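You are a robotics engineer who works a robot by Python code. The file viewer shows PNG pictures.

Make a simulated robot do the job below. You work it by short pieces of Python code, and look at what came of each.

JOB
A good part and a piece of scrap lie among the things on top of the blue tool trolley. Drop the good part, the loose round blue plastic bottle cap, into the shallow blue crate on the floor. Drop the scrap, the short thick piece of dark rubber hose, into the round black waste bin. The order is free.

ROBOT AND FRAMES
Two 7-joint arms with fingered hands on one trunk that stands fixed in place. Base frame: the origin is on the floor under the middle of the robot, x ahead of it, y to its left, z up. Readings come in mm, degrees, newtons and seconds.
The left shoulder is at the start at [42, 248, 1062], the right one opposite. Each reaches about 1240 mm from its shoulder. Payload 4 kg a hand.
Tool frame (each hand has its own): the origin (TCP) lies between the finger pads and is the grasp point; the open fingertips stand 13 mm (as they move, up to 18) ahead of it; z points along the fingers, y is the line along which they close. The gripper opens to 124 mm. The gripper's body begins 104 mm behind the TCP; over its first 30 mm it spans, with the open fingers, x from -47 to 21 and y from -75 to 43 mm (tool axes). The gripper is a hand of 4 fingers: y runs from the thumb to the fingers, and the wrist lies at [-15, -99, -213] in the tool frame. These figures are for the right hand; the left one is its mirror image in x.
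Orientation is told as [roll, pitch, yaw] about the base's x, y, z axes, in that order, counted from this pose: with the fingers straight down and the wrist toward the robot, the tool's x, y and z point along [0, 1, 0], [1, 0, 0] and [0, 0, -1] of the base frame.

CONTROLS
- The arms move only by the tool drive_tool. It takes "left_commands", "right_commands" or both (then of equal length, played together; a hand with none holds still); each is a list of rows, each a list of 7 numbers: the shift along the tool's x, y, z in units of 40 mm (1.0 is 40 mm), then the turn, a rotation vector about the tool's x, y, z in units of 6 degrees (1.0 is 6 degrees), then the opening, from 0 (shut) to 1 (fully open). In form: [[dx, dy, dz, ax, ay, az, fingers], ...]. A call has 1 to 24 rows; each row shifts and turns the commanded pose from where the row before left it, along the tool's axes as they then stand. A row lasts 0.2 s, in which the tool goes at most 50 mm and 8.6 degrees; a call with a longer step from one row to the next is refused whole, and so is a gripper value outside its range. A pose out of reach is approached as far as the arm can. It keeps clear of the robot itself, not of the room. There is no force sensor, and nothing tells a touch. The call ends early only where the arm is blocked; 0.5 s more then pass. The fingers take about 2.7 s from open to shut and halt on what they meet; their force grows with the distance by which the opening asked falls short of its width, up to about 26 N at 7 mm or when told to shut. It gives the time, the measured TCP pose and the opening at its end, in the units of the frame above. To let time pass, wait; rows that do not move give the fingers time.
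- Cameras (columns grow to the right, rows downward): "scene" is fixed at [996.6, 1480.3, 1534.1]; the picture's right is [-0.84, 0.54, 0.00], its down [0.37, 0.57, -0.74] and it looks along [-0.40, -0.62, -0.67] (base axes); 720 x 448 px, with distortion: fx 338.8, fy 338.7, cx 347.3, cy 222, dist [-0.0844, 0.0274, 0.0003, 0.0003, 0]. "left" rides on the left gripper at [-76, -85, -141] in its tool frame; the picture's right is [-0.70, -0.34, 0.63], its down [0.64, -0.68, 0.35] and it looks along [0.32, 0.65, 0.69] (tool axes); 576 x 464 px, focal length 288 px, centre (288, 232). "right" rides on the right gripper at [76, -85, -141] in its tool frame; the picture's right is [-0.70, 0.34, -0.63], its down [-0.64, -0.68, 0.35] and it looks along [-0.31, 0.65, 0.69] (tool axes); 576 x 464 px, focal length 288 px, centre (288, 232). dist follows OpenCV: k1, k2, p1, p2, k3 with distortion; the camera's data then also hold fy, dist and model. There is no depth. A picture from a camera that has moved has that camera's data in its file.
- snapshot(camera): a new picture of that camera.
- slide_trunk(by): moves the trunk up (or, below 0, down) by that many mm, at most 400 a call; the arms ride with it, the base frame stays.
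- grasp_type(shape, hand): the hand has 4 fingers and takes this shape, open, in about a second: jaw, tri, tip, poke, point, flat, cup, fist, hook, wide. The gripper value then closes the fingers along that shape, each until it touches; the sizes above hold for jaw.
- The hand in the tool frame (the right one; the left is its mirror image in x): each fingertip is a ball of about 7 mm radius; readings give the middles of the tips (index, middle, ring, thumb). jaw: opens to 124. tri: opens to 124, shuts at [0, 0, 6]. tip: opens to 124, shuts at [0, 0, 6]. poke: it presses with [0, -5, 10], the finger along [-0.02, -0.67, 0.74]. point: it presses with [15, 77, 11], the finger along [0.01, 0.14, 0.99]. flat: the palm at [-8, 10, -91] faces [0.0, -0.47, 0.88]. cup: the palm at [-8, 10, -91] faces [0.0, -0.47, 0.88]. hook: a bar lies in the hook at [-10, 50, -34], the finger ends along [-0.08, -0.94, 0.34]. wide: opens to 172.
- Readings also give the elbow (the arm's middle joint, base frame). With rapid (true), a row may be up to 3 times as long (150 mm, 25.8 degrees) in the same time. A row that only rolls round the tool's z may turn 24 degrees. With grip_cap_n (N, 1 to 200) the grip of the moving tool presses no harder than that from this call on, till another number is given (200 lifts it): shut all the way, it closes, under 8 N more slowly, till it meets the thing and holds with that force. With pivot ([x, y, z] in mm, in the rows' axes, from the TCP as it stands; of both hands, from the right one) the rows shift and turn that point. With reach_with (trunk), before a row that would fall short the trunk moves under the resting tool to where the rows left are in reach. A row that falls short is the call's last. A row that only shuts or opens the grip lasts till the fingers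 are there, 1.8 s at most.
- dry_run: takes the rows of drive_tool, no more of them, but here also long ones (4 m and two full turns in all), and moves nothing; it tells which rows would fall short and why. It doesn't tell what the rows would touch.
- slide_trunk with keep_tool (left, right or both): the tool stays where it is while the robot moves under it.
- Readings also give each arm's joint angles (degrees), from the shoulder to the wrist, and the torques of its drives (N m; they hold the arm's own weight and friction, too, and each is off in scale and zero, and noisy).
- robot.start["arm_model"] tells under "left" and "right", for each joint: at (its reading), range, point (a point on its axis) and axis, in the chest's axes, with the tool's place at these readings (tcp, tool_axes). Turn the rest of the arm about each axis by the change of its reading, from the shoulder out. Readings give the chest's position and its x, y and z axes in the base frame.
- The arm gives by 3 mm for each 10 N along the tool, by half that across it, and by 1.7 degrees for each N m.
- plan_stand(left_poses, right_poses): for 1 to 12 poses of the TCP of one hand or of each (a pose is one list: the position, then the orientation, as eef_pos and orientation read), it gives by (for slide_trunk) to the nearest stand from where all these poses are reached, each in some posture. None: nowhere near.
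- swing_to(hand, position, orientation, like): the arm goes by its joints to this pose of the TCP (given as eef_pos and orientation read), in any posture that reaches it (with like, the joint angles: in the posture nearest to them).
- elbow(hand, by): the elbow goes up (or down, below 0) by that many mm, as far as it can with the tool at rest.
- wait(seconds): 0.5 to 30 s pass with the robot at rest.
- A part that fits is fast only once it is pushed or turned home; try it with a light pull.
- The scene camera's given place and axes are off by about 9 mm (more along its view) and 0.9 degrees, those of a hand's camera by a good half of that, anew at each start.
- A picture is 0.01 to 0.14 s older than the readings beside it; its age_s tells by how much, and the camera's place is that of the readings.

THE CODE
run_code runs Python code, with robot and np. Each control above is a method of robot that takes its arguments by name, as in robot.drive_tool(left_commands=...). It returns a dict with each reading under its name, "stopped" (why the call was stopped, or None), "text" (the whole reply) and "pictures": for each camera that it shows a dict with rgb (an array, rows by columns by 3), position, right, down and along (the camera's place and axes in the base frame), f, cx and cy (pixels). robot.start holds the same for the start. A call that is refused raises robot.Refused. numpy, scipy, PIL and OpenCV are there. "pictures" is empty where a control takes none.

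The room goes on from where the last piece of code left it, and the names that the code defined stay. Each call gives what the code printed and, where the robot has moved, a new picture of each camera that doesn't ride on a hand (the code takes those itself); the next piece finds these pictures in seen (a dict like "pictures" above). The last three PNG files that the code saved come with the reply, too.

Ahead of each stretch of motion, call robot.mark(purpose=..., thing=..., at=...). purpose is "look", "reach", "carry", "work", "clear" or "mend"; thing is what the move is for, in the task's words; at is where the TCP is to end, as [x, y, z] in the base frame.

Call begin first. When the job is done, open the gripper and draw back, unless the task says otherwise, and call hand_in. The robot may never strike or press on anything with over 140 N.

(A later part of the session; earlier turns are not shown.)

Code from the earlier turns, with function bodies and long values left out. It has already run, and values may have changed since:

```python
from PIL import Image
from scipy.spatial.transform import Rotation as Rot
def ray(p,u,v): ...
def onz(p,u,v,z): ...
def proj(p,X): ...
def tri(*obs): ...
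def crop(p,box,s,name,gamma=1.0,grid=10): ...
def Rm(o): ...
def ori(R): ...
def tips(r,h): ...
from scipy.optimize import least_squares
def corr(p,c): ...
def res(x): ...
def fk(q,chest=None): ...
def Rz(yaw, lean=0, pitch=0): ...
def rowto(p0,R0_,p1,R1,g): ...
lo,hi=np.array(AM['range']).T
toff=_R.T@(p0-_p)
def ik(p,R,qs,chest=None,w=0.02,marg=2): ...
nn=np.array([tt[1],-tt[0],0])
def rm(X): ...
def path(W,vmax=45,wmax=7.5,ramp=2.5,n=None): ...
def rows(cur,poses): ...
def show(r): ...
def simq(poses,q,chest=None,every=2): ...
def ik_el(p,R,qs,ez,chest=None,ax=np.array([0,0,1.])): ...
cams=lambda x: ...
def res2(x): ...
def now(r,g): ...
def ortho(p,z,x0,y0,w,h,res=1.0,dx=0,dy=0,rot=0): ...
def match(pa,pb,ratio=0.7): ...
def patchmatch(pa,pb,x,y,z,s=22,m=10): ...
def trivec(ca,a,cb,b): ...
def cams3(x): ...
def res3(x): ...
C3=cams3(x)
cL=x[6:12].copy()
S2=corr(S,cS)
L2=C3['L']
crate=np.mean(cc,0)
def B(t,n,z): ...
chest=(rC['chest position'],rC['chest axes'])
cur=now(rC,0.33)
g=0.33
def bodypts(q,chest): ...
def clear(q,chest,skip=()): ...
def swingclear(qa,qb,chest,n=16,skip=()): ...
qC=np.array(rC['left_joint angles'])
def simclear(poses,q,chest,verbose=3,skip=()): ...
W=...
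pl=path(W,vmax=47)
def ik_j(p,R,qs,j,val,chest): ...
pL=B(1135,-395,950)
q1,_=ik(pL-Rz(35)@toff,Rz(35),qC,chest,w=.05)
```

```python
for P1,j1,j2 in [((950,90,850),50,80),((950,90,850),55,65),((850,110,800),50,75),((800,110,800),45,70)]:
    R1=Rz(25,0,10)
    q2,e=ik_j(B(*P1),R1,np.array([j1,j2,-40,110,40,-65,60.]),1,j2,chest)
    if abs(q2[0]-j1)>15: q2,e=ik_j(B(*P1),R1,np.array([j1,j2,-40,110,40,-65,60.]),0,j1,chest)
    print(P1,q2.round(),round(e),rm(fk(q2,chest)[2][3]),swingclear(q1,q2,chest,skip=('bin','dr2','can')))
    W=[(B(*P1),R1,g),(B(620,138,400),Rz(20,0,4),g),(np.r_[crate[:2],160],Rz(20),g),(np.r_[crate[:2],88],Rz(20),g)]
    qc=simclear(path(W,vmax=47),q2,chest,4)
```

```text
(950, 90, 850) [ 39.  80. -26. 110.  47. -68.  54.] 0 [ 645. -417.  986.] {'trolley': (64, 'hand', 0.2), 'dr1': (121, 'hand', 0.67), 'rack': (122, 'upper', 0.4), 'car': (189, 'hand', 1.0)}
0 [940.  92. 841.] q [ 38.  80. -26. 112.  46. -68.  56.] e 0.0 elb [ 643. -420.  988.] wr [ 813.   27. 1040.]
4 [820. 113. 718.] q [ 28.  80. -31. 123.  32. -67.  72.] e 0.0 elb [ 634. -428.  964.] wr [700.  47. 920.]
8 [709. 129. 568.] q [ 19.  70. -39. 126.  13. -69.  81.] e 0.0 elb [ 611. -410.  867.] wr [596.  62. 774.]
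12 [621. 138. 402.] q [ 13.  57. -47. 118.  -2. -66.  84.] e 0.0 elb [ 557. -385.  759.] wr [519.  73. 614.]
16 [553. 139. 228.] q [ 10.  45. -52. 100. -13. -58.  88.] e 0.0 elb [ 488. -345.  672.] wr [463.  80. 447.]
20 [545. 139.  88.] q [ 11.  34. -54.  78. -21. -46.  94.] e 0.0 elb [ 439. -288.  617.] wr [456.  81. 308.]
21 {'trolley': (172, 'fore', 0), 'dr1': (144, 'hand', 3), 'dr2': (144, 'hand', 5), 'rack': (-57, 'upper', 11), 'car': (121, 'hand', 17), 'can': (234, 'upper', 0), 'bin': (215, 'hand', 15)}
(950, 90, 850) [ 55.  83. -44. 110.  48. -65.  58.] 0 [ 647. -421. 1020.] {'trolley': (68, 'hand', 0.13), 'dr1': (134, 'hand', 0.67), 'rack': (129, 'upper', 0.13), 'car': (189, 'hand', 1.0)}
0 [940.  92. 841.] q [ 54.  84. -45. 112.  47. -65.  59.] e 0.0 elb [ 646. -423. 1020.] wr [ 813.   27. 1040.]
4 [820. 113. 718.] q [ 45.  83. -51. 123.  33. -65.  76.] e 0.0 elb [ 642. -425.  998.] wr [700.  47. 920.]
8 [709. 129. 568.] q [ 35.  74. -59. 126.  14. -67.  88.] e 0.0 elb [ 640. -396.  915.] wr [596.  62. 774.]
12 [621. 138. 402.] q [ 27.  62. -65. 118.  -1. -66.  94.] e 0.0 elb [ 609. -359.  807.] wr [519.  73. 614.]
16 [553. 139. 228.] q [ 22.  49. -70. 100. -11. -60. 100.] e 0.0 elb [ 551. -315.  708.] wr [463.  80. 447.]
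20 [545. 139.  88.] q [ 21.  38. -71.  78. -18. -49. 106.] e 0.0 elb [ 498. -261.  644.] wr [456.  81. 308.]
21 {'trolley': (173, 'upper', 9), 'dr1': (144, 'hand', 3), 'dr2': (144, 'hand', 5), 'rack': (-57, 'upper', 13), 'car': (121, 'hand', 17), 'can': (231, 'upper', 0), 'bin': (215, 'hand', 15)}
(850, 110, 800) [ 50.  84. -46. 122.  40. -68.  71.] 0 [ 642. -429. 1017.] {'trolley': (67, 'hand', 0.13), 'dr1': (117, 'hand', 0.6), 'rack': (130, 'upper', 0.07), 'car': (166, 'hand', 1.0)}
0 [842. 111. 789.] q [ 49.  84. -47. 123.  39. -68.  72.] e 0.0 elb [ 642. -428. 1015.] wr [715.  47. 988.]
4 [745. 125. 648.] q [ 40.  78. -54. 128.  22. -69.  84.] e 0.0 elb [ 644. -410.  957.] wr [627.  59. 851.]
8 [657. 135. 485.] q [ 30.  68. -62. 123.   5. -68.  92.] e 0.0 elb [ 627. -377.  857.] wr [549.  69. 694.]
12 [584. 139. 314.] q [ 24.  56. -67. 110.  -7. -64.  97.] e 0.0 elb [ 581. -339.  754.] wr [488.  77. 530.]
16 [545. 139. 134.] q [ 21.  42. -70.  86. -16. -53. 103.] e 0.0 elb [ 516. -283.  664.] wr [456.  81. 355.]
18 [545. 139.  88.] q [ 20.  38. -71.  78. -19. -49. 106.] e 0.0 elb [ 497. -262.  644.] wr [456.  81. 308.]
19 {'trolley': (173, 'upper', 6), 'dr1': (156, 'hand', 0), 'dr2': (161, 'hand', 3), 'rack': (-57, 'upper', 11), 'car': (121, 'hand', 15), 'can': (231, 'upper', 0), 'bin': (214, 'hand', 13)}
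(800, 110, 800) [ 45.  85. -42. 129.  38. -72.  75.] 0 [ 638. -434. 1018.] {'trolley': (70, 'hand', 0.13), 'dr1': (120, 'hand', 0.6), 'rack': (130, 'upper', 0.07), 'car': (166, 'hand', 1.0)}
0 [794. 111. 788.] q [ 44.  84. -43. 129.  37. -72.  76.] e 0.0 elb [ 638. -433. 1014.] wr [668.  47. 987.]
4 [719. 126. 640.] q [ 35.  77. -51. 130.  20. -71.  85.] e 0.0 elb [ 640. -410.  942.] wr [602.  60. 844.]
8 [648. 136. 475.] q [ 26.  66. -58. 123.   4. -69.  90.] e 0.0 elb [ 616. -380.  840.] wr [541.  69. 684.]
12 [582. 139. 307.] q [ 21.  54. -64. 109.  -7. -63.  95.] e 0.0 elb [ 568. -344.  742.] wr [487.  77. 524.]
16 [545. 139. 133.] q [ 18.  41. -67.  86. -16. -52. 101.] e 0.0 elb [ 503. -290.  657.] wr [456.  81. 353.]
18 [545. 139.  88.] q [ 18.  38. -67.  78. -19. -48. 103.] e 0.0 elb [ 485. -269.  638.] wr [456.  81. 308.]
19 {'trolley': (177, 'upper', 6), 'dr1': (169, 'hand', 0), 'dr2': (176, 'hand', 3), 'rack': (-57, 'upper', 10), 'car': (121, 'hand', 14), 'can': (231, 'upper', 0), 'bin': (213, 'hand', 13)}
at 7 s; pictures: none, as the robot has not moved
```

```python
for P1,j1 in [((950,90,850),65),((880,110,760),65)]:
    R1=Rz(25,0,10)
    q2,e=ik_j(B(*P1),R1,np.array([j1,83,-55,110,40,-65,60.]),0,j1,chest)
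    print(P1,q2.round(),round(e),rm(fk(q2,chest)[2][3]),swingclear(q1,q2,chest,skip=('bin','dr2','can')))
    for yaw in (10,25):
      for j1e in (45,58):
        q3,e=ik_j(np.r_[crate[:2],175],Rz(yaw),np.array([j1e,45,-110,92,-10,-55,120.]),0,j1e,chest)
        print('  ',yaw,q3.round(),round(e),swingclear(q2,q3,chest,skip=('can',)))
        print('      tcp',[tuple(int(v) for v in rm(fk(q2+(q3-q2)*s,chest)[0])) for s in (.25,.5,.75,.9)],'elb',[tuple(int(v) for v in rm(fk(q2+(q3-q2)*s,chest)[2][3])) for s in (.25,.5,.75,1)])
```

```text
(950, 90, 850) [ 65.  84. -55. 110.  49. -64.  59.] 0 [ 647. -422. 1032.] {'trolley': (68, 'hand', 0.13), 'dr1': (140, 'hand', 0.67), 'rack': (130, 'upper', 0.07), 'car': (189, 'hand', 1.0)}
   10 [  45.   48. -105.   93.  -13.  -53.  117.] 0 {'trolley': (130, 'fore', 0.4), 'dr1': (100, 'fore', 0.4), 'dr2': (114, 'hand', 0.33), 'rack': (26, 'upper', 0.67), 'car': (87, 'hand', 0.53), 'bin': (98, 'hand', 0.67)}
      tcp [(913, 136, 657), (831, 159, 470), (703, 160, 308), (607, 150, 227)] elb [(671, -365, 967), (675, -310, 895), (658, -261, 822), (623, -218, 751)]
   10 [  58.   43. -125.   93.  -11.  -55.  130.] 0 {'trolley': (130, 'upper', 0.53), 'dr1': (109, 'fore', 0.33), 'dr2': (122, 'hand', 0.27), 'rack': (60, 'upper', 0.53), 'car': (69, 'hand', 0.53), 'bin': (108, 'hand', 0.67)}
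      tcp [(899, 146, 642), (804, 174, 451), (677, 172, 296), (593, 155, 223)] elb [(676, -354, 967), (686, -283, 902), (678, -214, 840), (654, -147, 785)]
   25 [  45.   45. -105.   93.   -6.  -63.  125.] 0 {'trolley': (131, 'fore', 0.4), 'dr1': (105, 'fore', 0.33), 'dr2': (112, 'hand', 0.33), 'rack': (31, 'upper', 0.6), 'car': (74, 'hand', 0.6), 'bin': (101, 'hand', 0.67)}
      tcp [(906, 135, 653), (821, 157, 464), (694, 157, 304), (603, 149, 226)] elb [(673, -361, 964), (675, -302, 890), (657, -249, 814), (618, -202, 741)]
   25 [  58.   41. -124.   93.   -2.  -64.  138.] 0 {'trolley': (130, 'upper', 0.47), 'dr1': (112, 'fore', 0.4), 'dr2': (121, 'hand', 0.27), 'rack': (62, 'upper', 0.53), 'car': (56, 'hand', 0.6), 'bin': (116, 'hand', 0.67)}
      tcp [(889, 148, 637), (790, 173, 444), (665, 169, 292), (588, 154, 221)] elb [(678, -350, 964), (687, -275, 897), (676, -200, 833), (648, -129, 777)]
(880, 110, 760) [ 65.  84. -66. 118.  37. -63.  73.] 0 [ 648. -420. 1023.] {'trolley': (59, 'hand', 0.13), 'dr1': (96, 'hand', 0.6), 'rack': (129, 'upper', 0.07), 'car': (157, 'hand', 1.0)}
   10 [  45.   48. -105.   93.  -13.  -53.  117.] 0 {'trolley': (136, 'upper', 0.53), 'dr1': (125, 'fore', 0.33), 'dr2': (115, 'hand', 0.2), 'rack': (24, 'upper', 0.67), 'car': (96, 'hand', 0.53), 'bin': (118, 'hand', 0.67)}
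      tcp [(844, 144, 602), (776, 159, 442), (671, 157, 299), (593, 148, 225)] elb [(670, -364, 960), (673, -310, 892), (657, -261, 821), (623, -218, 751)]
   10 [  58.   43. -125.   93.  -11.  -55.  130.] 0 {'trolley': (130, 'upper', 0.53), 'dr1': (132, 'fore', 0.27), 'dr2': (119, 'hand', 0.2), 'rack': (57, 'upper', 0.53), 'car': (83, 'hand', 0.53), 'bin': (131, 'hand', 0.6)}
      tcp [(829, 151, 587), (749, 169, 424), (646, 164, 287), (581, 151, 220)] elb [(676, -353, 960), (685, -283, 898), (677, -214, 839), (654, -147, 785)]
   25 [  45.   45. -105.   93.   -6.  -63.  125.] 0 {'trolley': (135, 'fore', 0.53), 'dr1': (128, 'fore', 0.33), 'dr2': (113, 'hand', 0.2), 'rack': (29, 'upper', 0.6), 'car': (83, 'hand', 0.6), 'bin': (122, 'hand', 0.67)}
      tcp [(839, 143, 598), (768, 157, 437), (665, 155, 296), (591, 148, 224)] elb [(672, -360, 958), (674, -302, 886), (656, -249, 812), (618, -202, 741)]
   25 [  58.   41. -124.   93.   -2.  -64.  138.] 0 {'trolley': (130, 'upper', 0.47), 'dr1': (134, 'fore', 0.27), 'dr2': (119, 'hand', 0.2), 'rack': (59, 'upper', 0.53), 'car': (71, 'hand', 0.53), 'bin': (135, 'hand', 0.67)}
      tcp [(822, 151, 583), (738, 167, 418), (638, 161, 284), (577, 150, 219)] elb [(677, -349, 958), (686, -275, 893), (676, -201, 832), (648, -129, 777)]
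at 7 s; pictures: none, as the robot has not moved
```

```python
robot.mark(purpose='carry',thing='blue plastic bottle cap',at=[float(crate[0]),float(crate[1]),80])
pl=path([cur,(cur[0]+[0,2,25],Rz(35),g),(B(1135,-392,950),Rz(35),g)],vmax=32,ramp=1.5);print(len(pl))
r=robot.drive_tool(left_commands=rows(cur,pl));show(r);rD=r
Ld=robot.snapshot(camera='left')['pictures']['left'];Sd=robot.snapshot(camera='scene')['pictures']['scene']
assert 47<r['left_opening']<56
chest=(r['chest position'],r['chest axes']);q1=np.array(r['left_joint angles'])
P1=B(885,100,790);R1=Rz(22,0,10)
q2,e=ik_j(P1,R1,np.array([65,83,-60,115,40,-65,70.]),0,65,chest);c=swingclear(q1,q2,chest);print(q2.round(),c)
assert min(v[0] for v in c.values())>45
r=robot.swing_to(hand='left',position=P1.tolist(),orientation=ori(R1).tolist(),like=q2.tolist());show(r);rE=r
Le=robot.snapshot(camera='left')['pictures']['left']
crop(Ld,(0,0,576,464),2,'a.png',0.7,50);crop(Le,(0,0,576,464),2,'b.png',0.6,50)
```

```text
4
stopped None
time_s 8.2
left_eef_pos [470.6, 1104.7, 949.7]
left_orientation [0.1, 0.2, 35.3]
left_opening 51.4
left_fingertips [[-8.2, 33.7, 4.8], [9.2, 34.9, 4.9], [24.9, 28.2, -0.8], [0.7, -29.7, 8.1]]
left_joint angles [-9.9, 78.9, 51.9, 65.9, 65.5, -77.2, -1.1]
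left_elbow [39.1, 766.4, 987.0]
chest position [5.9, 5.2, 1065.9]
right_eef_pos [771.0, 82.3, 1152.1]
[ 65.  86. -64. 118.  42. -60.  67.] {'trolley': (68, 'hand', 0.13), 'dr1': (123, 'hand', 0.6), 'dr2': (194, 'hand', 1.0), 'rack': (128, 'upper', 0.0), 'car': (176, 'hand', 1.0), 'can': (87, 'fore', 0.0), 'bin': (503, 'hand', 1.0)}
stopped None
time_s 13.3
left_eef_pos [668.6, 588.5, 789.9]
left_orientation [-0.1, -9.6, 22.2]
left_opening 52.5
left_fingertips [[-8.2, 33.7, 4.8], [8.9, 34.1, 4.4], [24.9, 28.2, -0.8], [-0.1, -28.9, 8.7]]
left_joint angles [55.3, 85.7, -54.2, 117.4, 41.6, -60.2, 66.8]
left_elbow [105.6, 762.4, 1037.7]
chest position [7.2, 3.0, 1071.9]
right_eef_pos [771.6, 83.8, 1152.4]
at 13 s; pictures: scene, a.png, b.png
```

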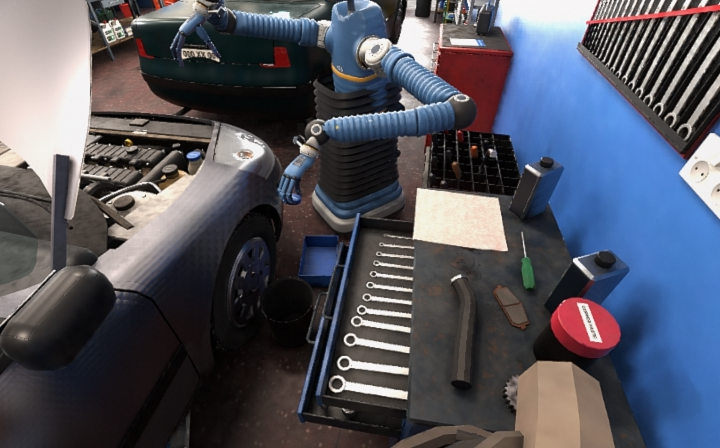

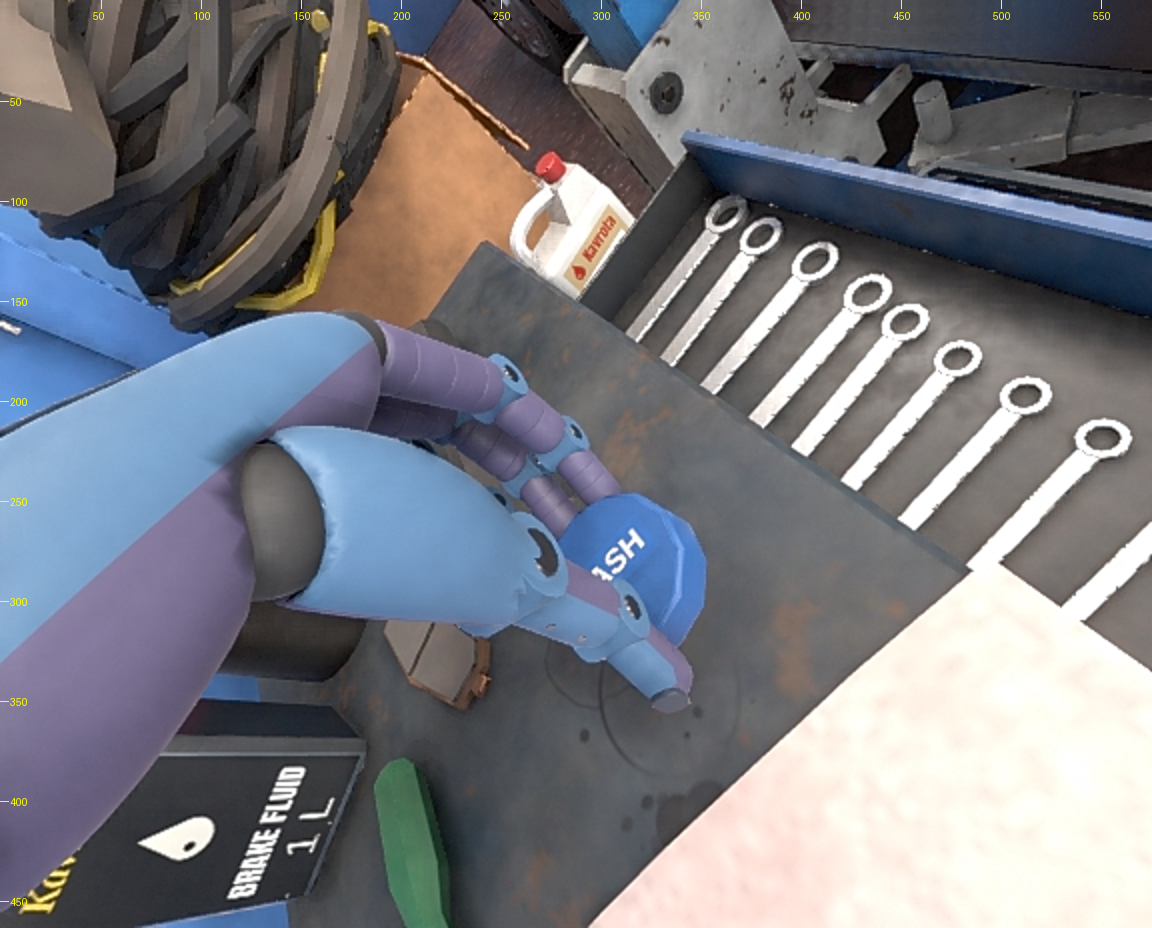

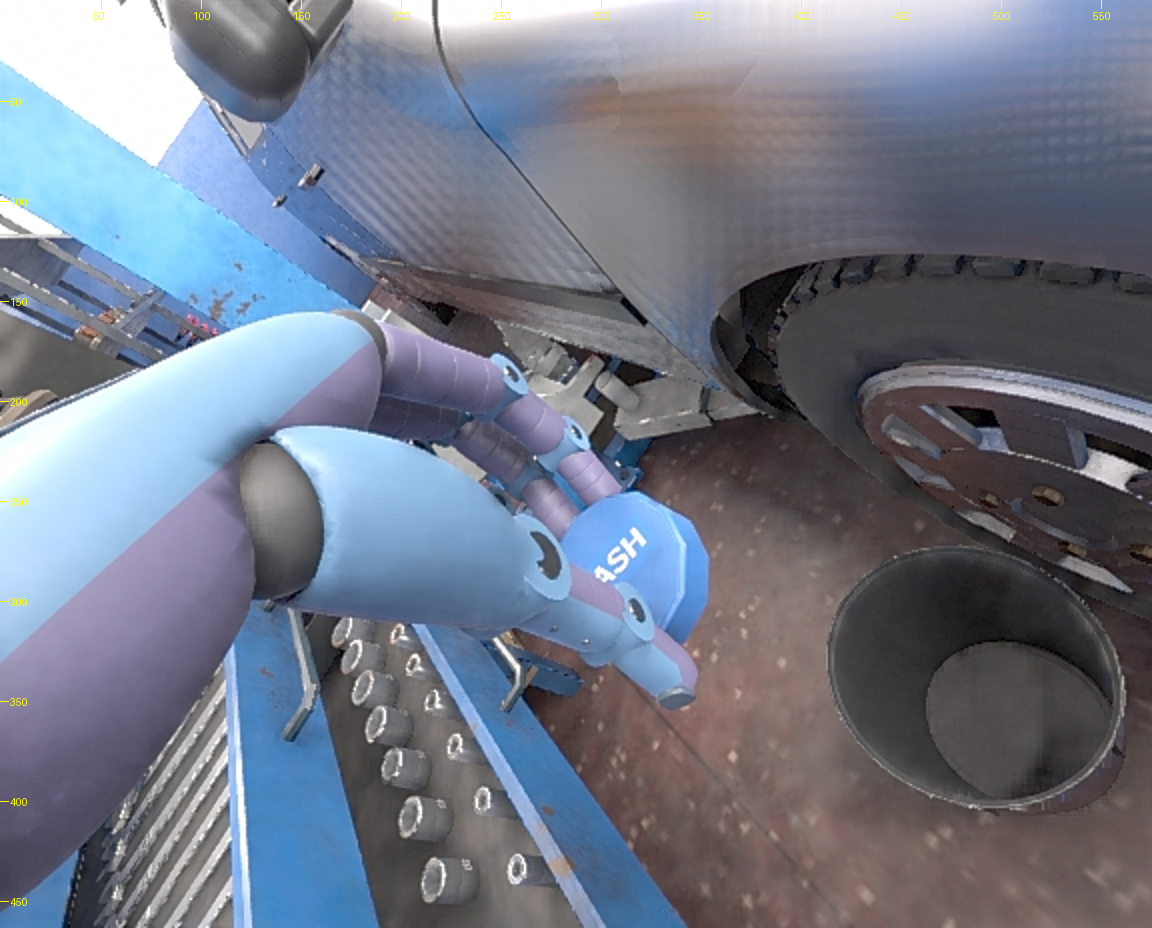

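```python
chest=(rE['chest position'],rE['chest axes']);q2=np.array(rE['left_joint angles'])
P2=np.r_[crate[:2],170];R2=Rz(10)
q3,e=ik_j(P2,R2,np.array([60,43,-125,92,-10,-55,130.]),0,61,chest);c=swingclear(q2,q3,chest);print(q3.round(),e,c)
print([tuple(int(v) for v in rm(fk(q2+(q3-q2)*s,chest)[2][3])) for s in (.25,.5,.75,1)])
assert min(v[0] for v in c.values())>45
r=robot.swing_to(hand='left',position=P2.tolist(),orientation=ori(R2).tolist(),like=q3.tolist());show(r);rF=r
Lf=robot.snapshot(camera='left')['pictures']['left'];crop(Lf,(0,0,576,464),2,'b.png',0.7,50)
crop(robot.snapshot(camera='scene')['pictures']['scene'],(240,170,400,330),6,'a.png',0.6,20)
```

```text
[  61.   40. -132.   91.  -11.  -56.  136.] 3.758811631235109e-06 {'trolley': (134, 'upper', 0.47), 'dr1': (128, 'fore', 0.27), 'dr2': (114, 'hand', 0.2), 'rack': (55, 'upper', 0.53), 'car': (81, 'hand', 0.53), 'can': (232, 'upper', 0.0), 'bin': (134, 'hand', 0.67)}
[(668, -362, 959), (679, -282, 892), (675, -198, 837), (656, -112, 796)]
stopped None
time_s 17.0
left_eef_pos [468.9, 310.2, 169.8]
left_orientation [-0.2, 0.3, 10.3]
left_opening 51.4
left_fingertips [[-9.2, 33.0, 5.2], [8.9, 32.8, 4.8], [24.9, 28.2, -0.8], [-0.1, -29.6, 7.9]]
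left_joint angles [56.6, 42.8, -123.8, 90.7, -11.3, -54.0, 130.5]
left_elbow [326.9, 579.7, 782.7]
chest position [6.3, 3.2, 1071.7]
right_eef_pos [771.1, 83.5, 1152.8]
at 17 s; pictures: scene, b.png, a.png
```

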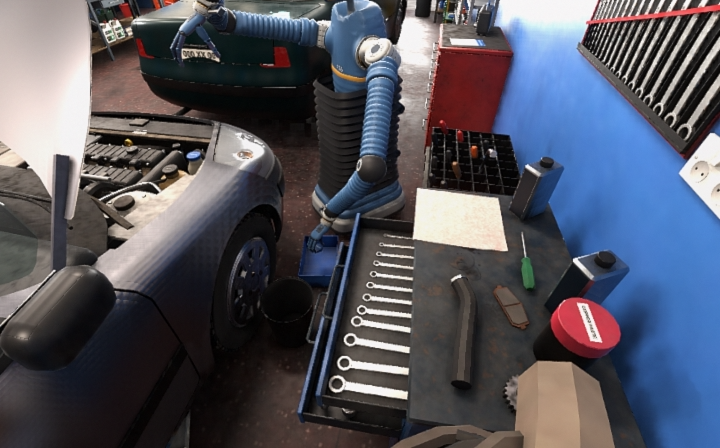

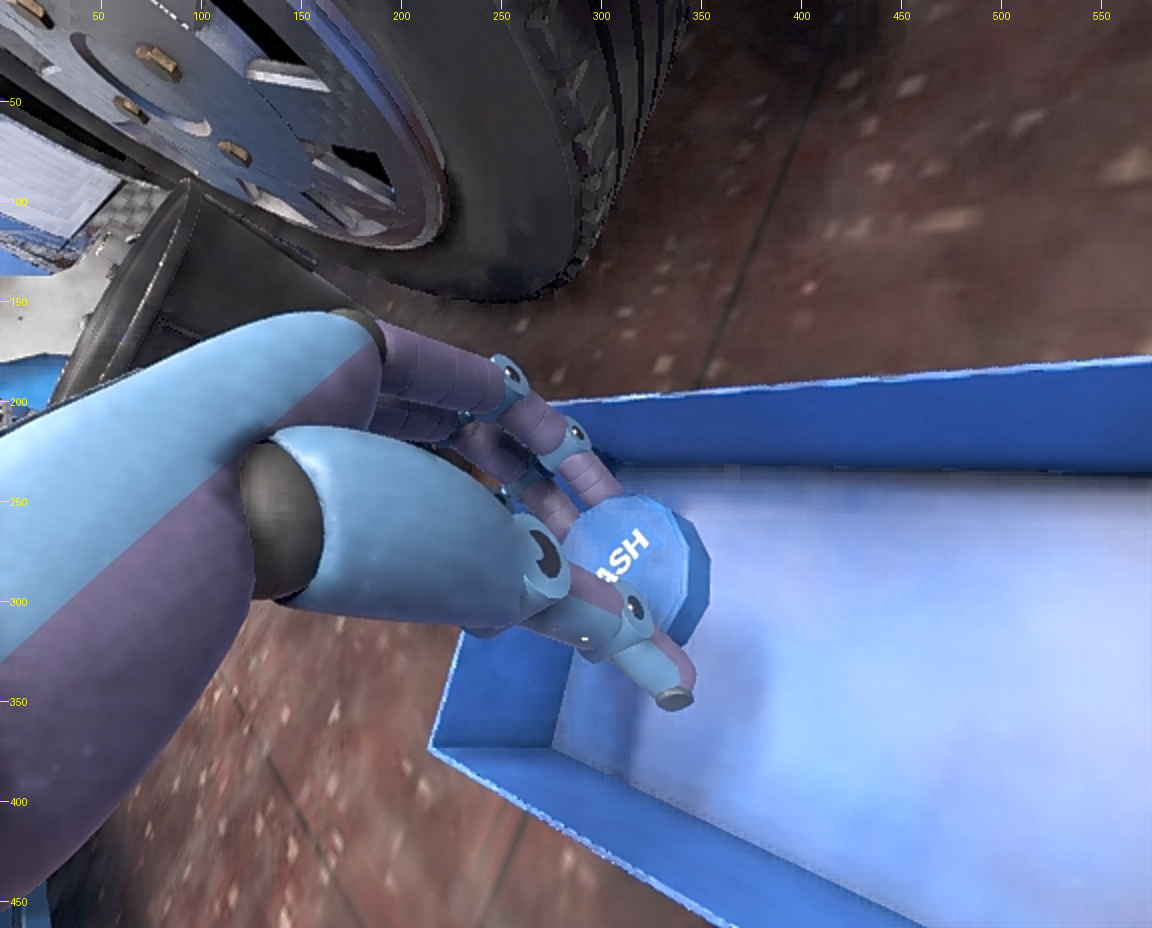

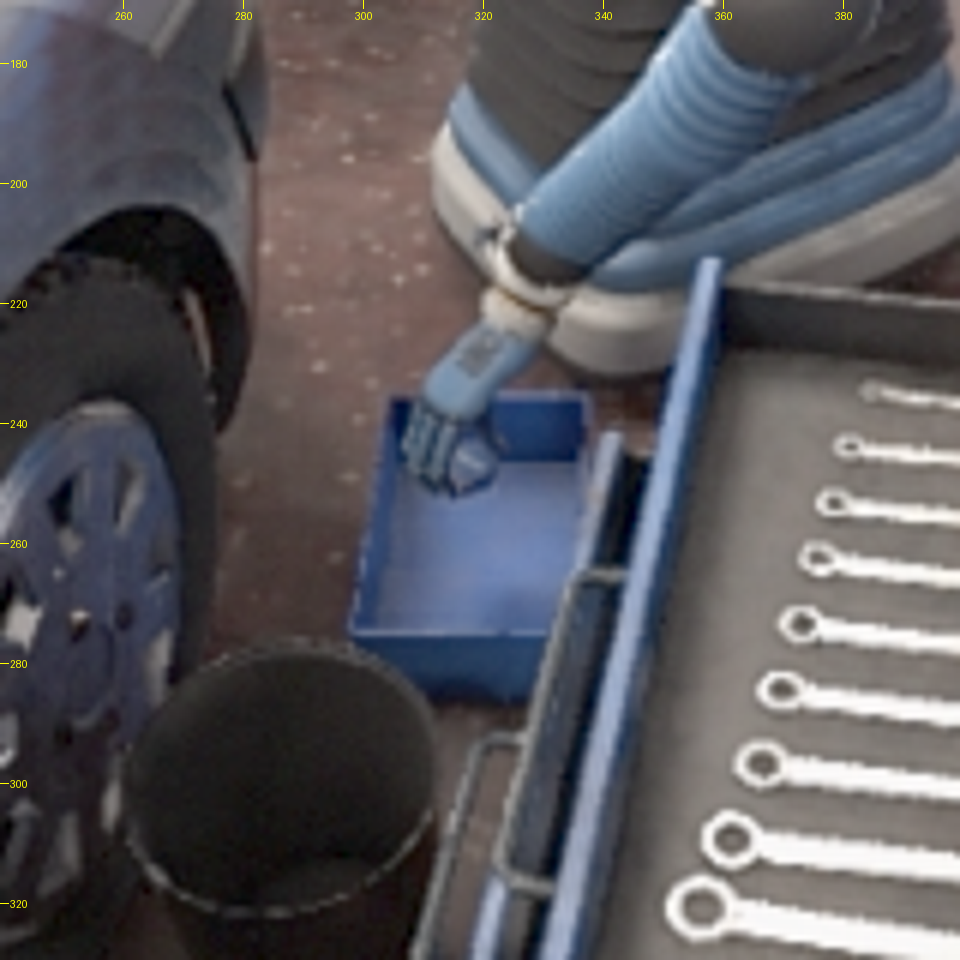

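```python
Lf2=corr(Lf,cL)
print(tri((Lf2,214.5,373),(L2,500,351)),[onz(Lf2,u,v,105).round() for u,v in [(214.5,373),(300,200),(570,178),(360,461)]],onz(Lf2,276,374,5).round())
a,b=onz(Lf2,300,200,105),onz(Lf2,570,178,105);u=(b-a)/np.linalg.norm(b-a);dd=lambda X:float(np.cross(u,X-a)[2])
dT,dW=dd(np.array(rF['left_eef_pos'])),dd(onz(Lf2,214.5,373,105));print('across',dT,dW)
assert abs(dT-dW/2)<20
cur=now(rF,0.33)
pl=path([cur,(np.r_[crate[:2],72],cur[1],0.33)],vmax=35,ramp=1.5)
r=robot.drive_tool(left_commands=rows(cur,pl)+[[0,0,0,0,0,0,0.68]]);show(r);rG=r
Lg=robot.snapshot(camera='left')['pictures']['left'];crop(Lg,(0,0,576,464),2,'b.png',0.9,50)
```

```text
(array([472.1, 490.2,  94.3]), [0.3, 0.3]) [array([469., 477., 105.]), array([596., 327., 105.]), array([486., 157., 105.]), array([379., 342., 105.])] [469. 481.   5.]
across -97.80754858750386 -189.17177220791564
stopped None
time_s 19.1
left_eef_pos [468.4, 314.2, 72.2]
left_orientation [-0.2, -0.1, 10.2]
left_opening 84.7
left_fingertips [[-9.0, 49.2, 5.3], [8.9, 49.8, 4.1], [25.3, 50.4, -0.1], [0.1, -48.8, 4.1]]
left_joint angles [47.3, 36.1, -118.8, 73.4, -16.8, -47.0, 134.9]
left_elbow [303.0, 528.6, 715.1]
chest position [6.2, 2.9, 1071.6]
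right_eef_pos [770.3, 83.0, 1152.1]
at 19 s; pictures: scene, b.png
```

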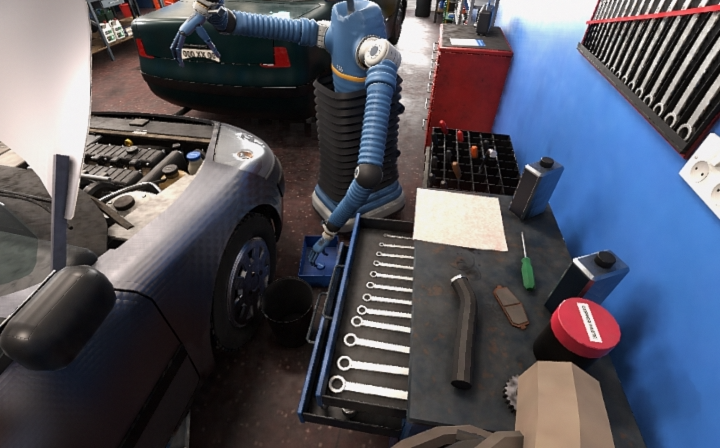

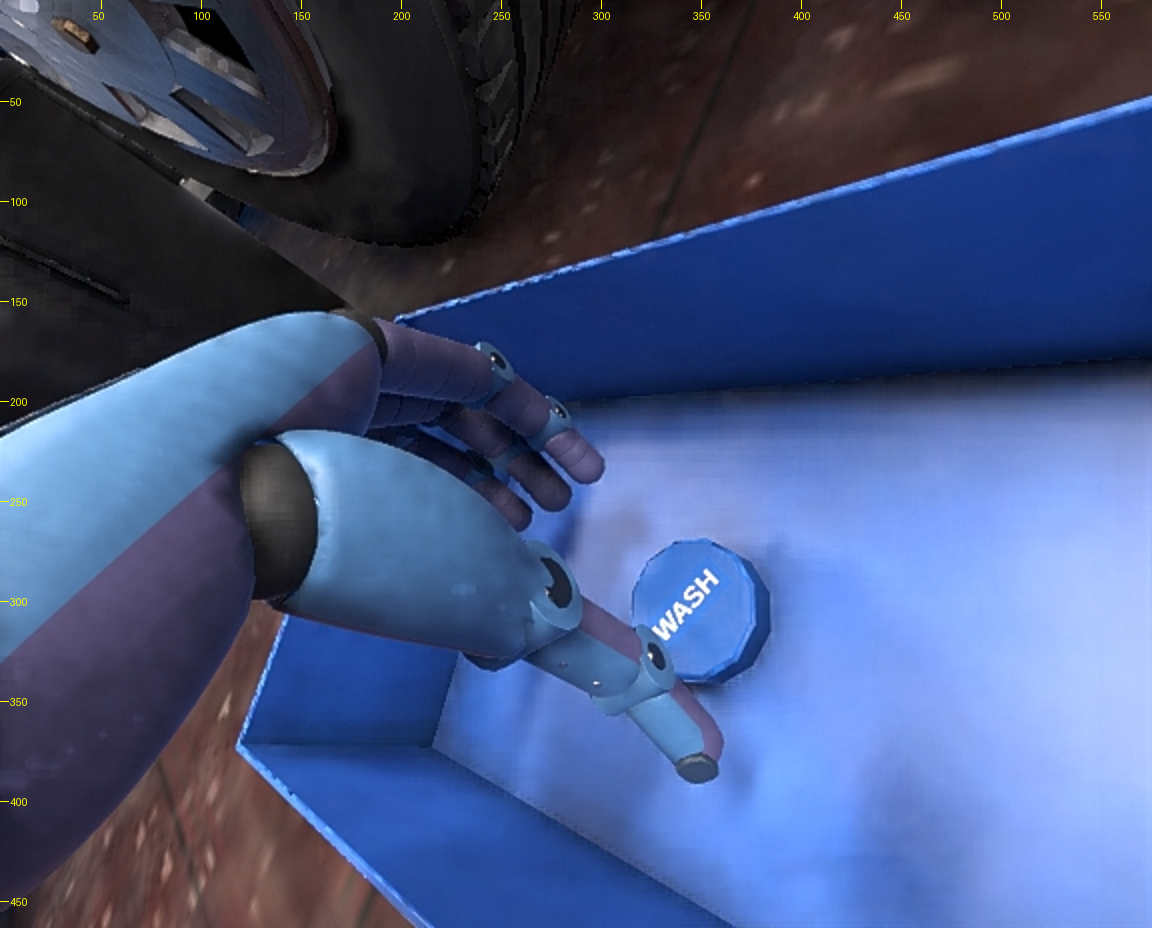

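```python
imgs=[robot.snapshot(camera='scene')['pictures']['scene']['rgb'].astype(float) for _ in range(4)]
Sm=dict(S2);Sm['rgb']=np.mean(imgs,0).astype(np.uint8)
from PIL import ImageDraw
def orthoimg(p,z,x0,y0,w,h,s,name,gamma=.6):
    a=ortho(p,z,x0,y0,w*s,h*s,1/s)[::-1];im=Image.fromarray(((a/255.)**gamma*255).astype(np.uint8));d=ImageDraw.Draw(im)
    for x in range(x0,x0+w,20): d.line([((x-x0)*s,0),((x-x0)*s,8)],fill='yellow');d.text(((x-x0)*s-8,10),str(x),fill='yellow')
    for y in range(y0,y0+h,20): Y=(y0+h-y)*s;d.line([(0,Y),(8,Y)],fill='yellow');d.text((10,Y-5),str(y),fill='yellow')
    im.save(name)
orthoimg(Sm,869,440,1160,300,280,4,'a.png')
print('near end',onz(C3['A'],299,255,869).round(1))
# bin rim circle fit from three views
Le2=corr(Le,cL)
rimE=[(414.5,330),(482,272.7),(562,345),(502,404),(440,289),(530,290),(445,382),(545,388)]
rimL=[(361,280),(428.5,280),(395,246.7),(394,314.3)];rimS=[(261,302),(312,297),(288,277),(283,321.7)]
def fr(v):
    return np.array([np.linalg.norm(onz(c,*uv,v[2])[:2]-v[:2])-v[3] for c,U in((Le2,rimE),(L2,rimL),(S2,rimS)) for uv in U])
s=least_squares(fr,[778,600,260,118]);print('bin',s.x.round(1),s.fun.round(1));BIN=s.x
print('bottom',[onz(Le2,*uv,5).round() for uv in [(463,352),(500,320.5),(480,388),(545,338)]])
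```

```text
near end [ 513.8 1198.9  869. ]
bin [779.1 598.9 271.4 116.5] [ 1.1  5.   0.9  0.7 -6.9  3.2 -4.9  1.3  4.7 -3.8  0.6  3.1 -6.6 -1.1
  0.6  2.1]
bottom [array([811., 693.,   5.]), array([877., 587.,   5.]), array([724., 677.,   5.]), array([822., 513.,   5.])]
at 19 s; pictures: a.png
```

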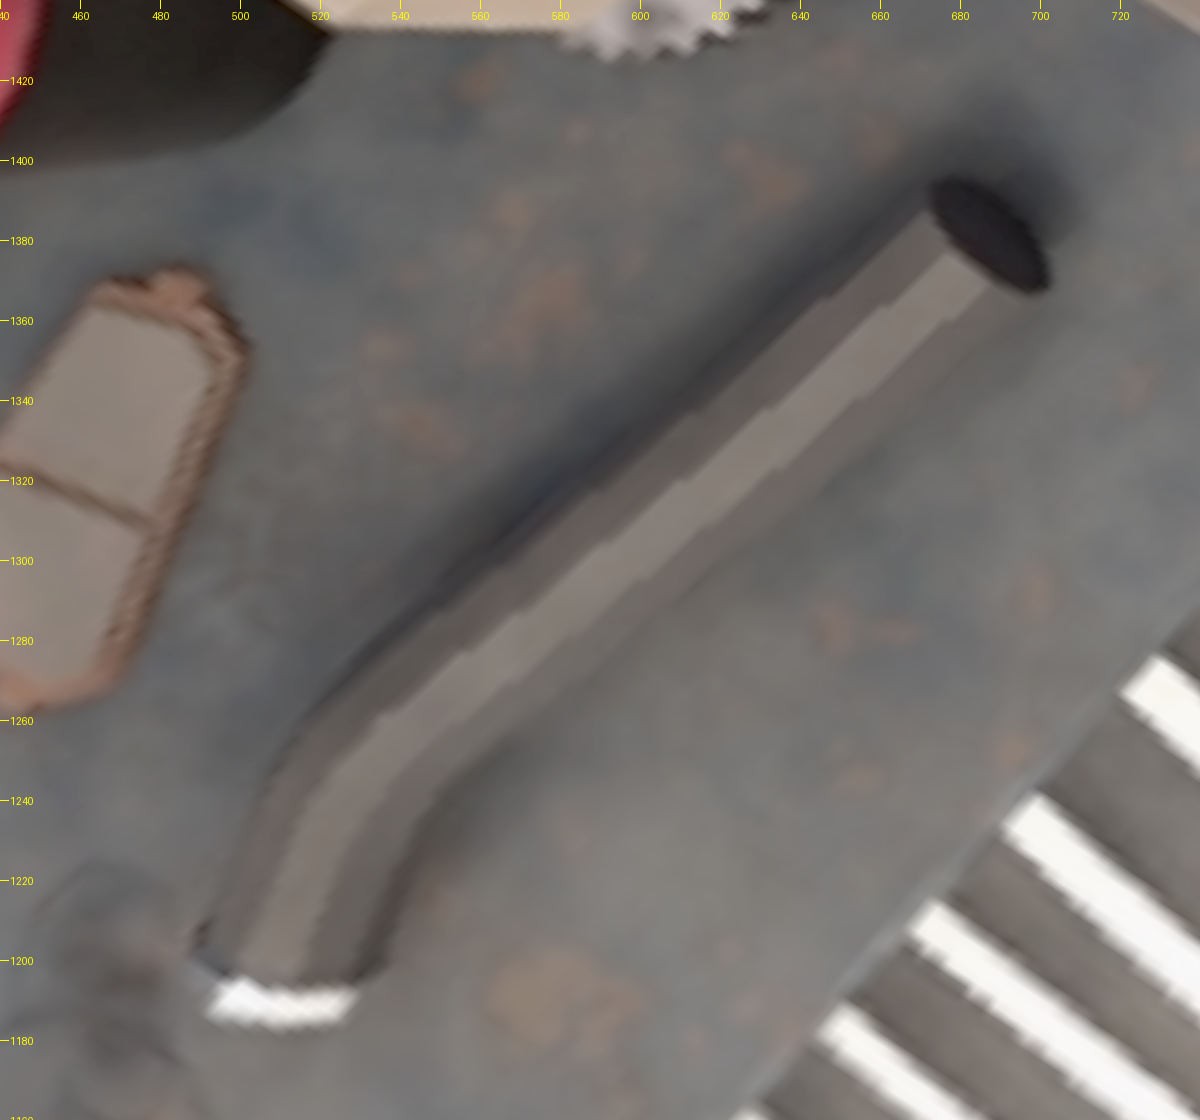

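```python
chest=(rG['chest position'],rG['chest axes']);qG=np.array(rG['left_joint angles'])
_p,_R,_=fk(qG,chest);print('toff here',_R.T@(np.array(rG['left_eef_pos'])-_p),toff)
dh=np.array([np.cos(np.radians(41)),np.sin(np.radians(41)),0]);PH=np.array([568,1277.5,876.])
for lean in (34,38,42):
    q,e=ik_j(PH,Rz(131,lean),np.array([57,67,-3,35,5,-58,104.]),0,60,chest);print(lean,q.round(),round(e,1),rm(fk(q,chest)[2][3]))
LEAN=39;RH=Rz(131,LEAN)
PRE=PH-RH[:,2]*55+np.array([0,0,35]);print(PRE,rm(PRE))
cur=now(rG,0.68);go=0.68
W=[cur,(B(555,140,190),Rz(14),go),(B(690,130,520),Rz(35,8,4),go),(B(880,50,850),Rz(65,20,8),go),(B(1100,-230,985),Rz(105,33,4),go),(PRE,RH,go)]
pl=path(W,vmax=48,wmax=8);qp=simclear(pl,qG,chest,2)
```

```text
toff here [-0.95315321  0.25513508  5.520383  ] [5.02157419 6.17062119 6.88495053]
34 [ 73.  62.  -0.  24.  -9. -63.  92.] 3.5 [ 709. -270.  998.]
38 [ 65.  64.  -0.  30.  -3. -63.  96.] 1.1 [ 700. -290.  974.]
42 [ 60.  70. -16.  35.  13. -61. 107.] 0.0 [ 685. -333.  978.]
[ 541.87752295 1254.79207714  953.74302788] [1294. -439.  954.]
0 [547. 137.  86.] q [  48.   37. -119.   77.  -16.  -49.  134.] e 0.0 elb [ 602. -134.  724.] wr [470.  65. 306.]
2 [553. 139. 166.] q [  54.   43. -119.   90.  -10.  -55.  129.] e 0.0 elb [ 640. -159.  774.] wr [472.  71. 386.]
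4 [569. 142. 258.] q [  59.   50. -118.  102.   -5.  -60.  125.] e 0.0 elb [ 670. -193.  829.] wr [483.  76. 477.]
6 [602. 141. 345.] q [  65.   57. -116.  111.   -0.  -63.  124.] e 0.0 elb [ 688. -235.  884.] wr [511.  76. 562.]
8 [644. 138. 429.] q [  70.   65. -114.  118.    5.  -65.  122.] e 0.0 elb [ 693. -281.  935.] wr [545.  72. 642.]
10 [686. 131. 512.] q [  75.   71. -111.  123.   11.  -66.  121.] e 0.0 elb [ 687. -327.  978.] wr [579.  65. 721.]
12 [726. 122. 596.] q [  81.   77. -107.  126.   18.  -69.  119.] e 0.0 elb [ 674. -368. 1013.] wr [609.  59. 801.]
14 [768. 110. 679.] q [  86.   82. -102.  128.   26.  -72.  116.] e 0.0 elb [ 658. -402. 1039.] wr [641.  52. 879.]
16 [814.  93. 759.] q [ 91.  86. -98. 127.  33. -75. 114.] e 0.0 elb [ 642. -427. 1055.] wr [676.  42. 954.]
18 [864.  63. 832.] q [ 96.  89. -93. 125.  39. -79. 113.] e 0.0 elb [ 627. -448. 1065.] wr [ 715.   23. 1021.]
20 [917.  10. 887.] q [ 99.  92. -90. 120.  42. -82. 114.] e 0.0 elb [ 609. -472. 1069.] wr [ 759.  -14. 1071.]
22 [968. -56. 931.] q [101.  95. -88. 115.  43. -84. 113.] e 0.0 elb [ 589. -494. 1070.] wr [ 803.  -64. 1110.]
24 [1019. -127.  963.] q [103.  97. -86. 109.  44. -84. 113.] e 0.0 elb [ 576. -507. 1069.] wr [ 851. -119. 1140.]
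26 [1075. -200.  983.] q [104.  98. -85. 100.  43. -83. 114.] e 0.0 elb [ 572. -511. 1069.] wr [ 905. -174. 1156.]
28 [1136. -271.  985.] q [104.  96. -85.  89.  42. -81. 115.] e 0.0 elb [ 582. -501. 1070.] wr [ 967. -226. 1155.]
30 [1199. -340.  980.] q [104.  93. -86.  75.  41. -76. 116.] e 0.0 elb [ 603. -479. 1072.] wr [1033. -277. 1148.]
32 [1263. -407.  966.] q [103.  87. -86.  57.  41. -70. 115.] e 0.0 elb [ 636. -437. 1076.] wr [1102. -328. 1131.]
34 [1294. -439.  954.] q [102.  82. -87.  45.  42. -66. 115.] e 0.0 elb [ 659. -401. 1077.] wr [1136. -352. 1119.]
35 {'trolley': (70, 'hand', 34), 'dr1': (125, 'hand', 18), 'dr2': (141, 'hand', 12), 'rack': (82, 'upper', 6), 'car': (120, 'hand', 7), 'can': (150, 'fore', 32), 'bin': (208, 'hand', 4)}
at 19 s; pictures: none, as the robot has not moved
```

```python
PM=B(950,-40,925);RMid=Rz(80,25,6)
W=[cur,(B(555,140,190),Rz(14),go),(B(690,130,520),Rz(35,8,4),go),(B(850,65,815),Rz(62,19,7),go),(PM,RMid,go)]
pl=path(W,vmax=49,wmax=8,ramp=2);qp=simclear(pl,qG,chest,0)
rw=rows(cur,pl);print(len(rw),max(np.linalg.norm(x[:3])*40 for x in rw))
t=robot.dry_run(left_commands=rw[:24])['text'];print(t)
assert len(rw)<=24 and 'every row is in reach' in t
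robot.mark(purpose='clear',thing='blue plastic bottle cap',at=PM.round().tolist())
r=robot.drive_tool(left_commands=rw);show(r);rH=r
Lh=robot.snapshot(camera='left')['pictures']['left'];crop(Lh,(0,0,576,464),2,'b.png',0.7,50)
```

```text
23 {'trolley': (133, 'upper', 7), 'dr1': (118, 'hand', 18), 'dr2': (140, 'hand', 12), 'rack': (82, 'upper', 6), 'car': (120, 'hand', 6), 'can': (231, 'upper', 16), 'bin': (207, 'hand', 4)}
23 46.914054679832304
every row is in reach
left fingertips at the last pose, as now bent (base frame): [[626.0, 774.0, 929.0], [611.0, 777.0, 922.0], [595.0, 780.0, 920.0], [606.0, 678.0, 917.0]]
stopped None
time_s 24.9
left_eef_pos [609.3, 725.0, 926.6]
left_orientation [-25.0, -5.6, 82.3]
left_opening 85.0
left_fingertips [[-9.0, 49.2, 5.3], [9.0, 49.4, 4.6], [25.3, 50.4, -0.1], [0.0, -50.1, 4.0]]
left_joint angles [94.6, 95.1, -80.9, 117.6, 44.9, -83.9, 113.1]
left_elbow [29.4, 770.4, 1069.4]
chest position [5.8, 4.7, 1069.3]
right_eef_pos [770.4, 82.9, 1152.2]
at 25 s; pictures: scene, b.png
```

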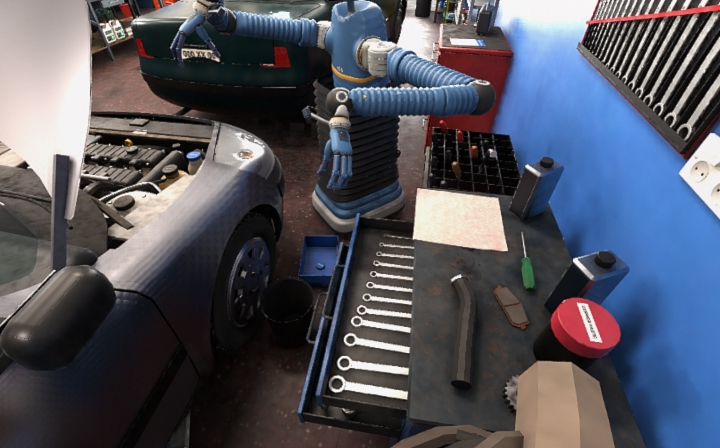

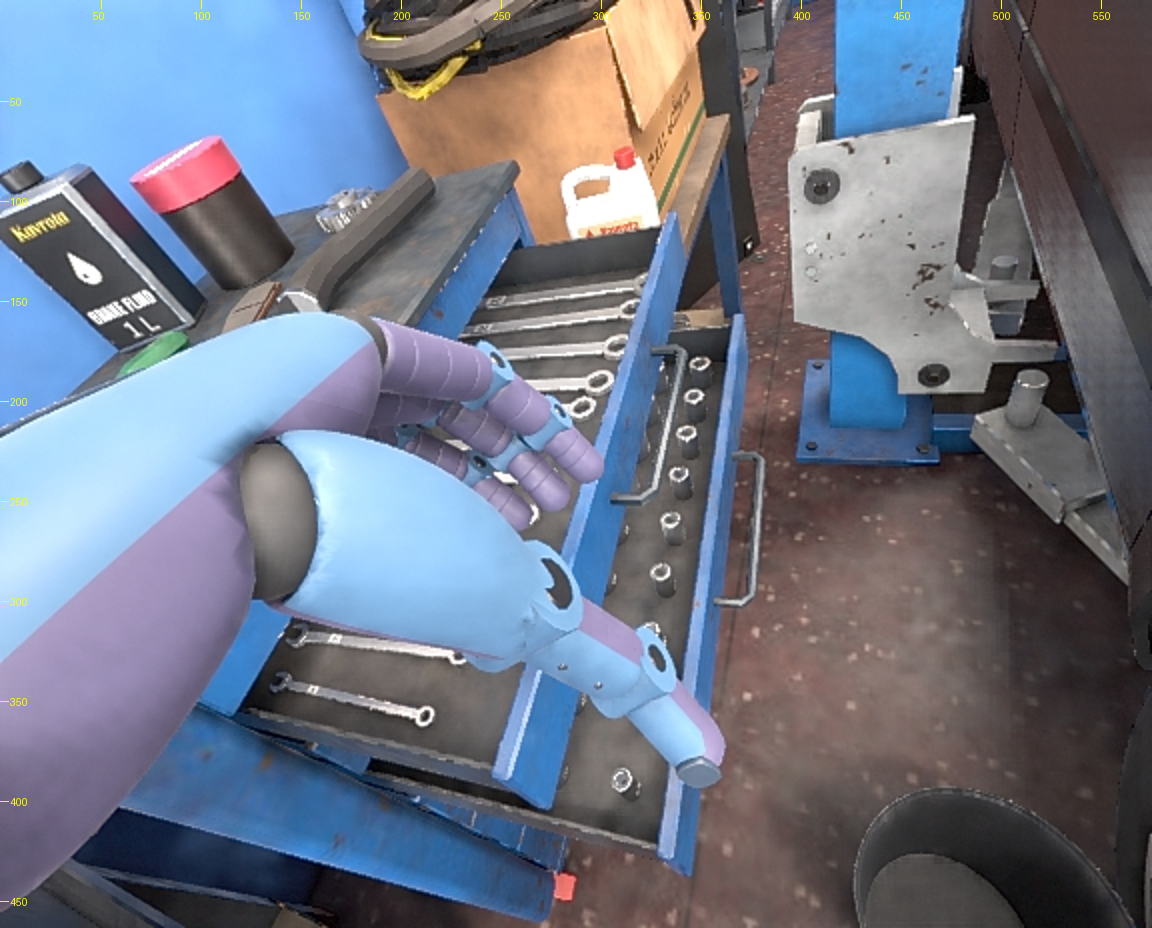

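```python
Lh2=corr(Lh,cL)
for n,a,b in [('dr1',(357.5,213),(251,388)),('dr2',(341.5,242),(334,428)),('corner',(407,420),(257,80.5))]:
    X,e=tri((S2,*a),(Lh2,*b));print(n,rm(X),e)
print('hose px',proj(Lh2,[[687,1381,870],[568,1277.5,870],[513,1198,870]]).round())
chest=(rH['chest position'],rH['chest axes']);qH=np.array(rH['left_joint angles'])
cur=now(rH,go)
pl=path([cur,(B(1130,-255,975),Rz(108,33,3),go),(PRE,RH,go)],vmax=46,ramp=2.5);qp=simclear(pl,qH,chest,0)
rw=rows(cur,pl)
t=robot.dry_run(left_commands=rw+rows(pl[-1],[(PH,RH,go)]))['text'];print(t)
assert 'every row is in reach' in t
robot.mark(purpose='reach',thing='piece of dark rubber hose',at=PH.round().tolist())
r=robot.drive_tool(left_commands=rw);show(r);rI=r
Li=robot.snapshot(camera='left')['pictures']['left'];Li2=corr(Li,cL)
im=crop(Li,(0,0,576,464),2,'b.png',0.7,50);d=ImageDraw.Draw(im)
for s in range(-20,160,20):
    for off in (-19,0,19):
        u,v=proj(Li2,PH+dh*s+np.array([-dh[1],dh[0],0])*off+[0,0,-6])[0]*2+1;d.ellipse([u-2,v-2,u+2,v+2],fill='red' if s else 'lime')
im.save('b.png')
crop(robot.snapshot(camera='scene')['pictures']['scene'],(380,200,560,400),5,'a.png',0.7,20)
```

```text
dr1 [ 913. -130.  768.] [0.0, 0.0]
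dr2 [913. -71. 616.] [0.9, 0.9]
corner [1555. -323.  844.] [3.5, 3.5]
hose px [[211.  90.]
 [172. 127.]
 [151. 154.]]
14 {'dr1': (154, 'hand', 0), 'dr2': (301, 'hand', 0), 'rack': (211, 'upper', 11), 'car': (342, 'hand', 0), 'can': (149, 'fore', 11), 'bin': (648, 'hand', 0), 'trolley': (70, 'hand', 13)}
every row is in reach
left fingertips at the last pose, as now bent (base frame): [[544.0, 1322.0, 876.0], [533.0, 1314.0, 865.0], [522.0, 1304.0, 859.0], [604.0, 1243.0, 872.0]]
stopped None
time_s 28.3
left_eef_pos [541.8, 1256.1, 951.6]
left_orientation [-38.8, -0.1, 130.8]
left_opening 85.1
left_fingertips [[-9.0, 49.2, 5.3], [9.0, 49.4, 4.6], [25.3, 50.4, -0.1], [0.0, -50.1, 4.0]]
left_joint angles [92.3, 83.3, -73.5, 46.2, 39.1, -66.9, 113.3]
left_elbow [137.5, 760.8, 1065.9]
chest position [6.8, 5.0, 1071.3]
right_eef_pos [770.8, 82.4, 1154.1]
at 28 s; pictures: scene, b.png, a.png
```

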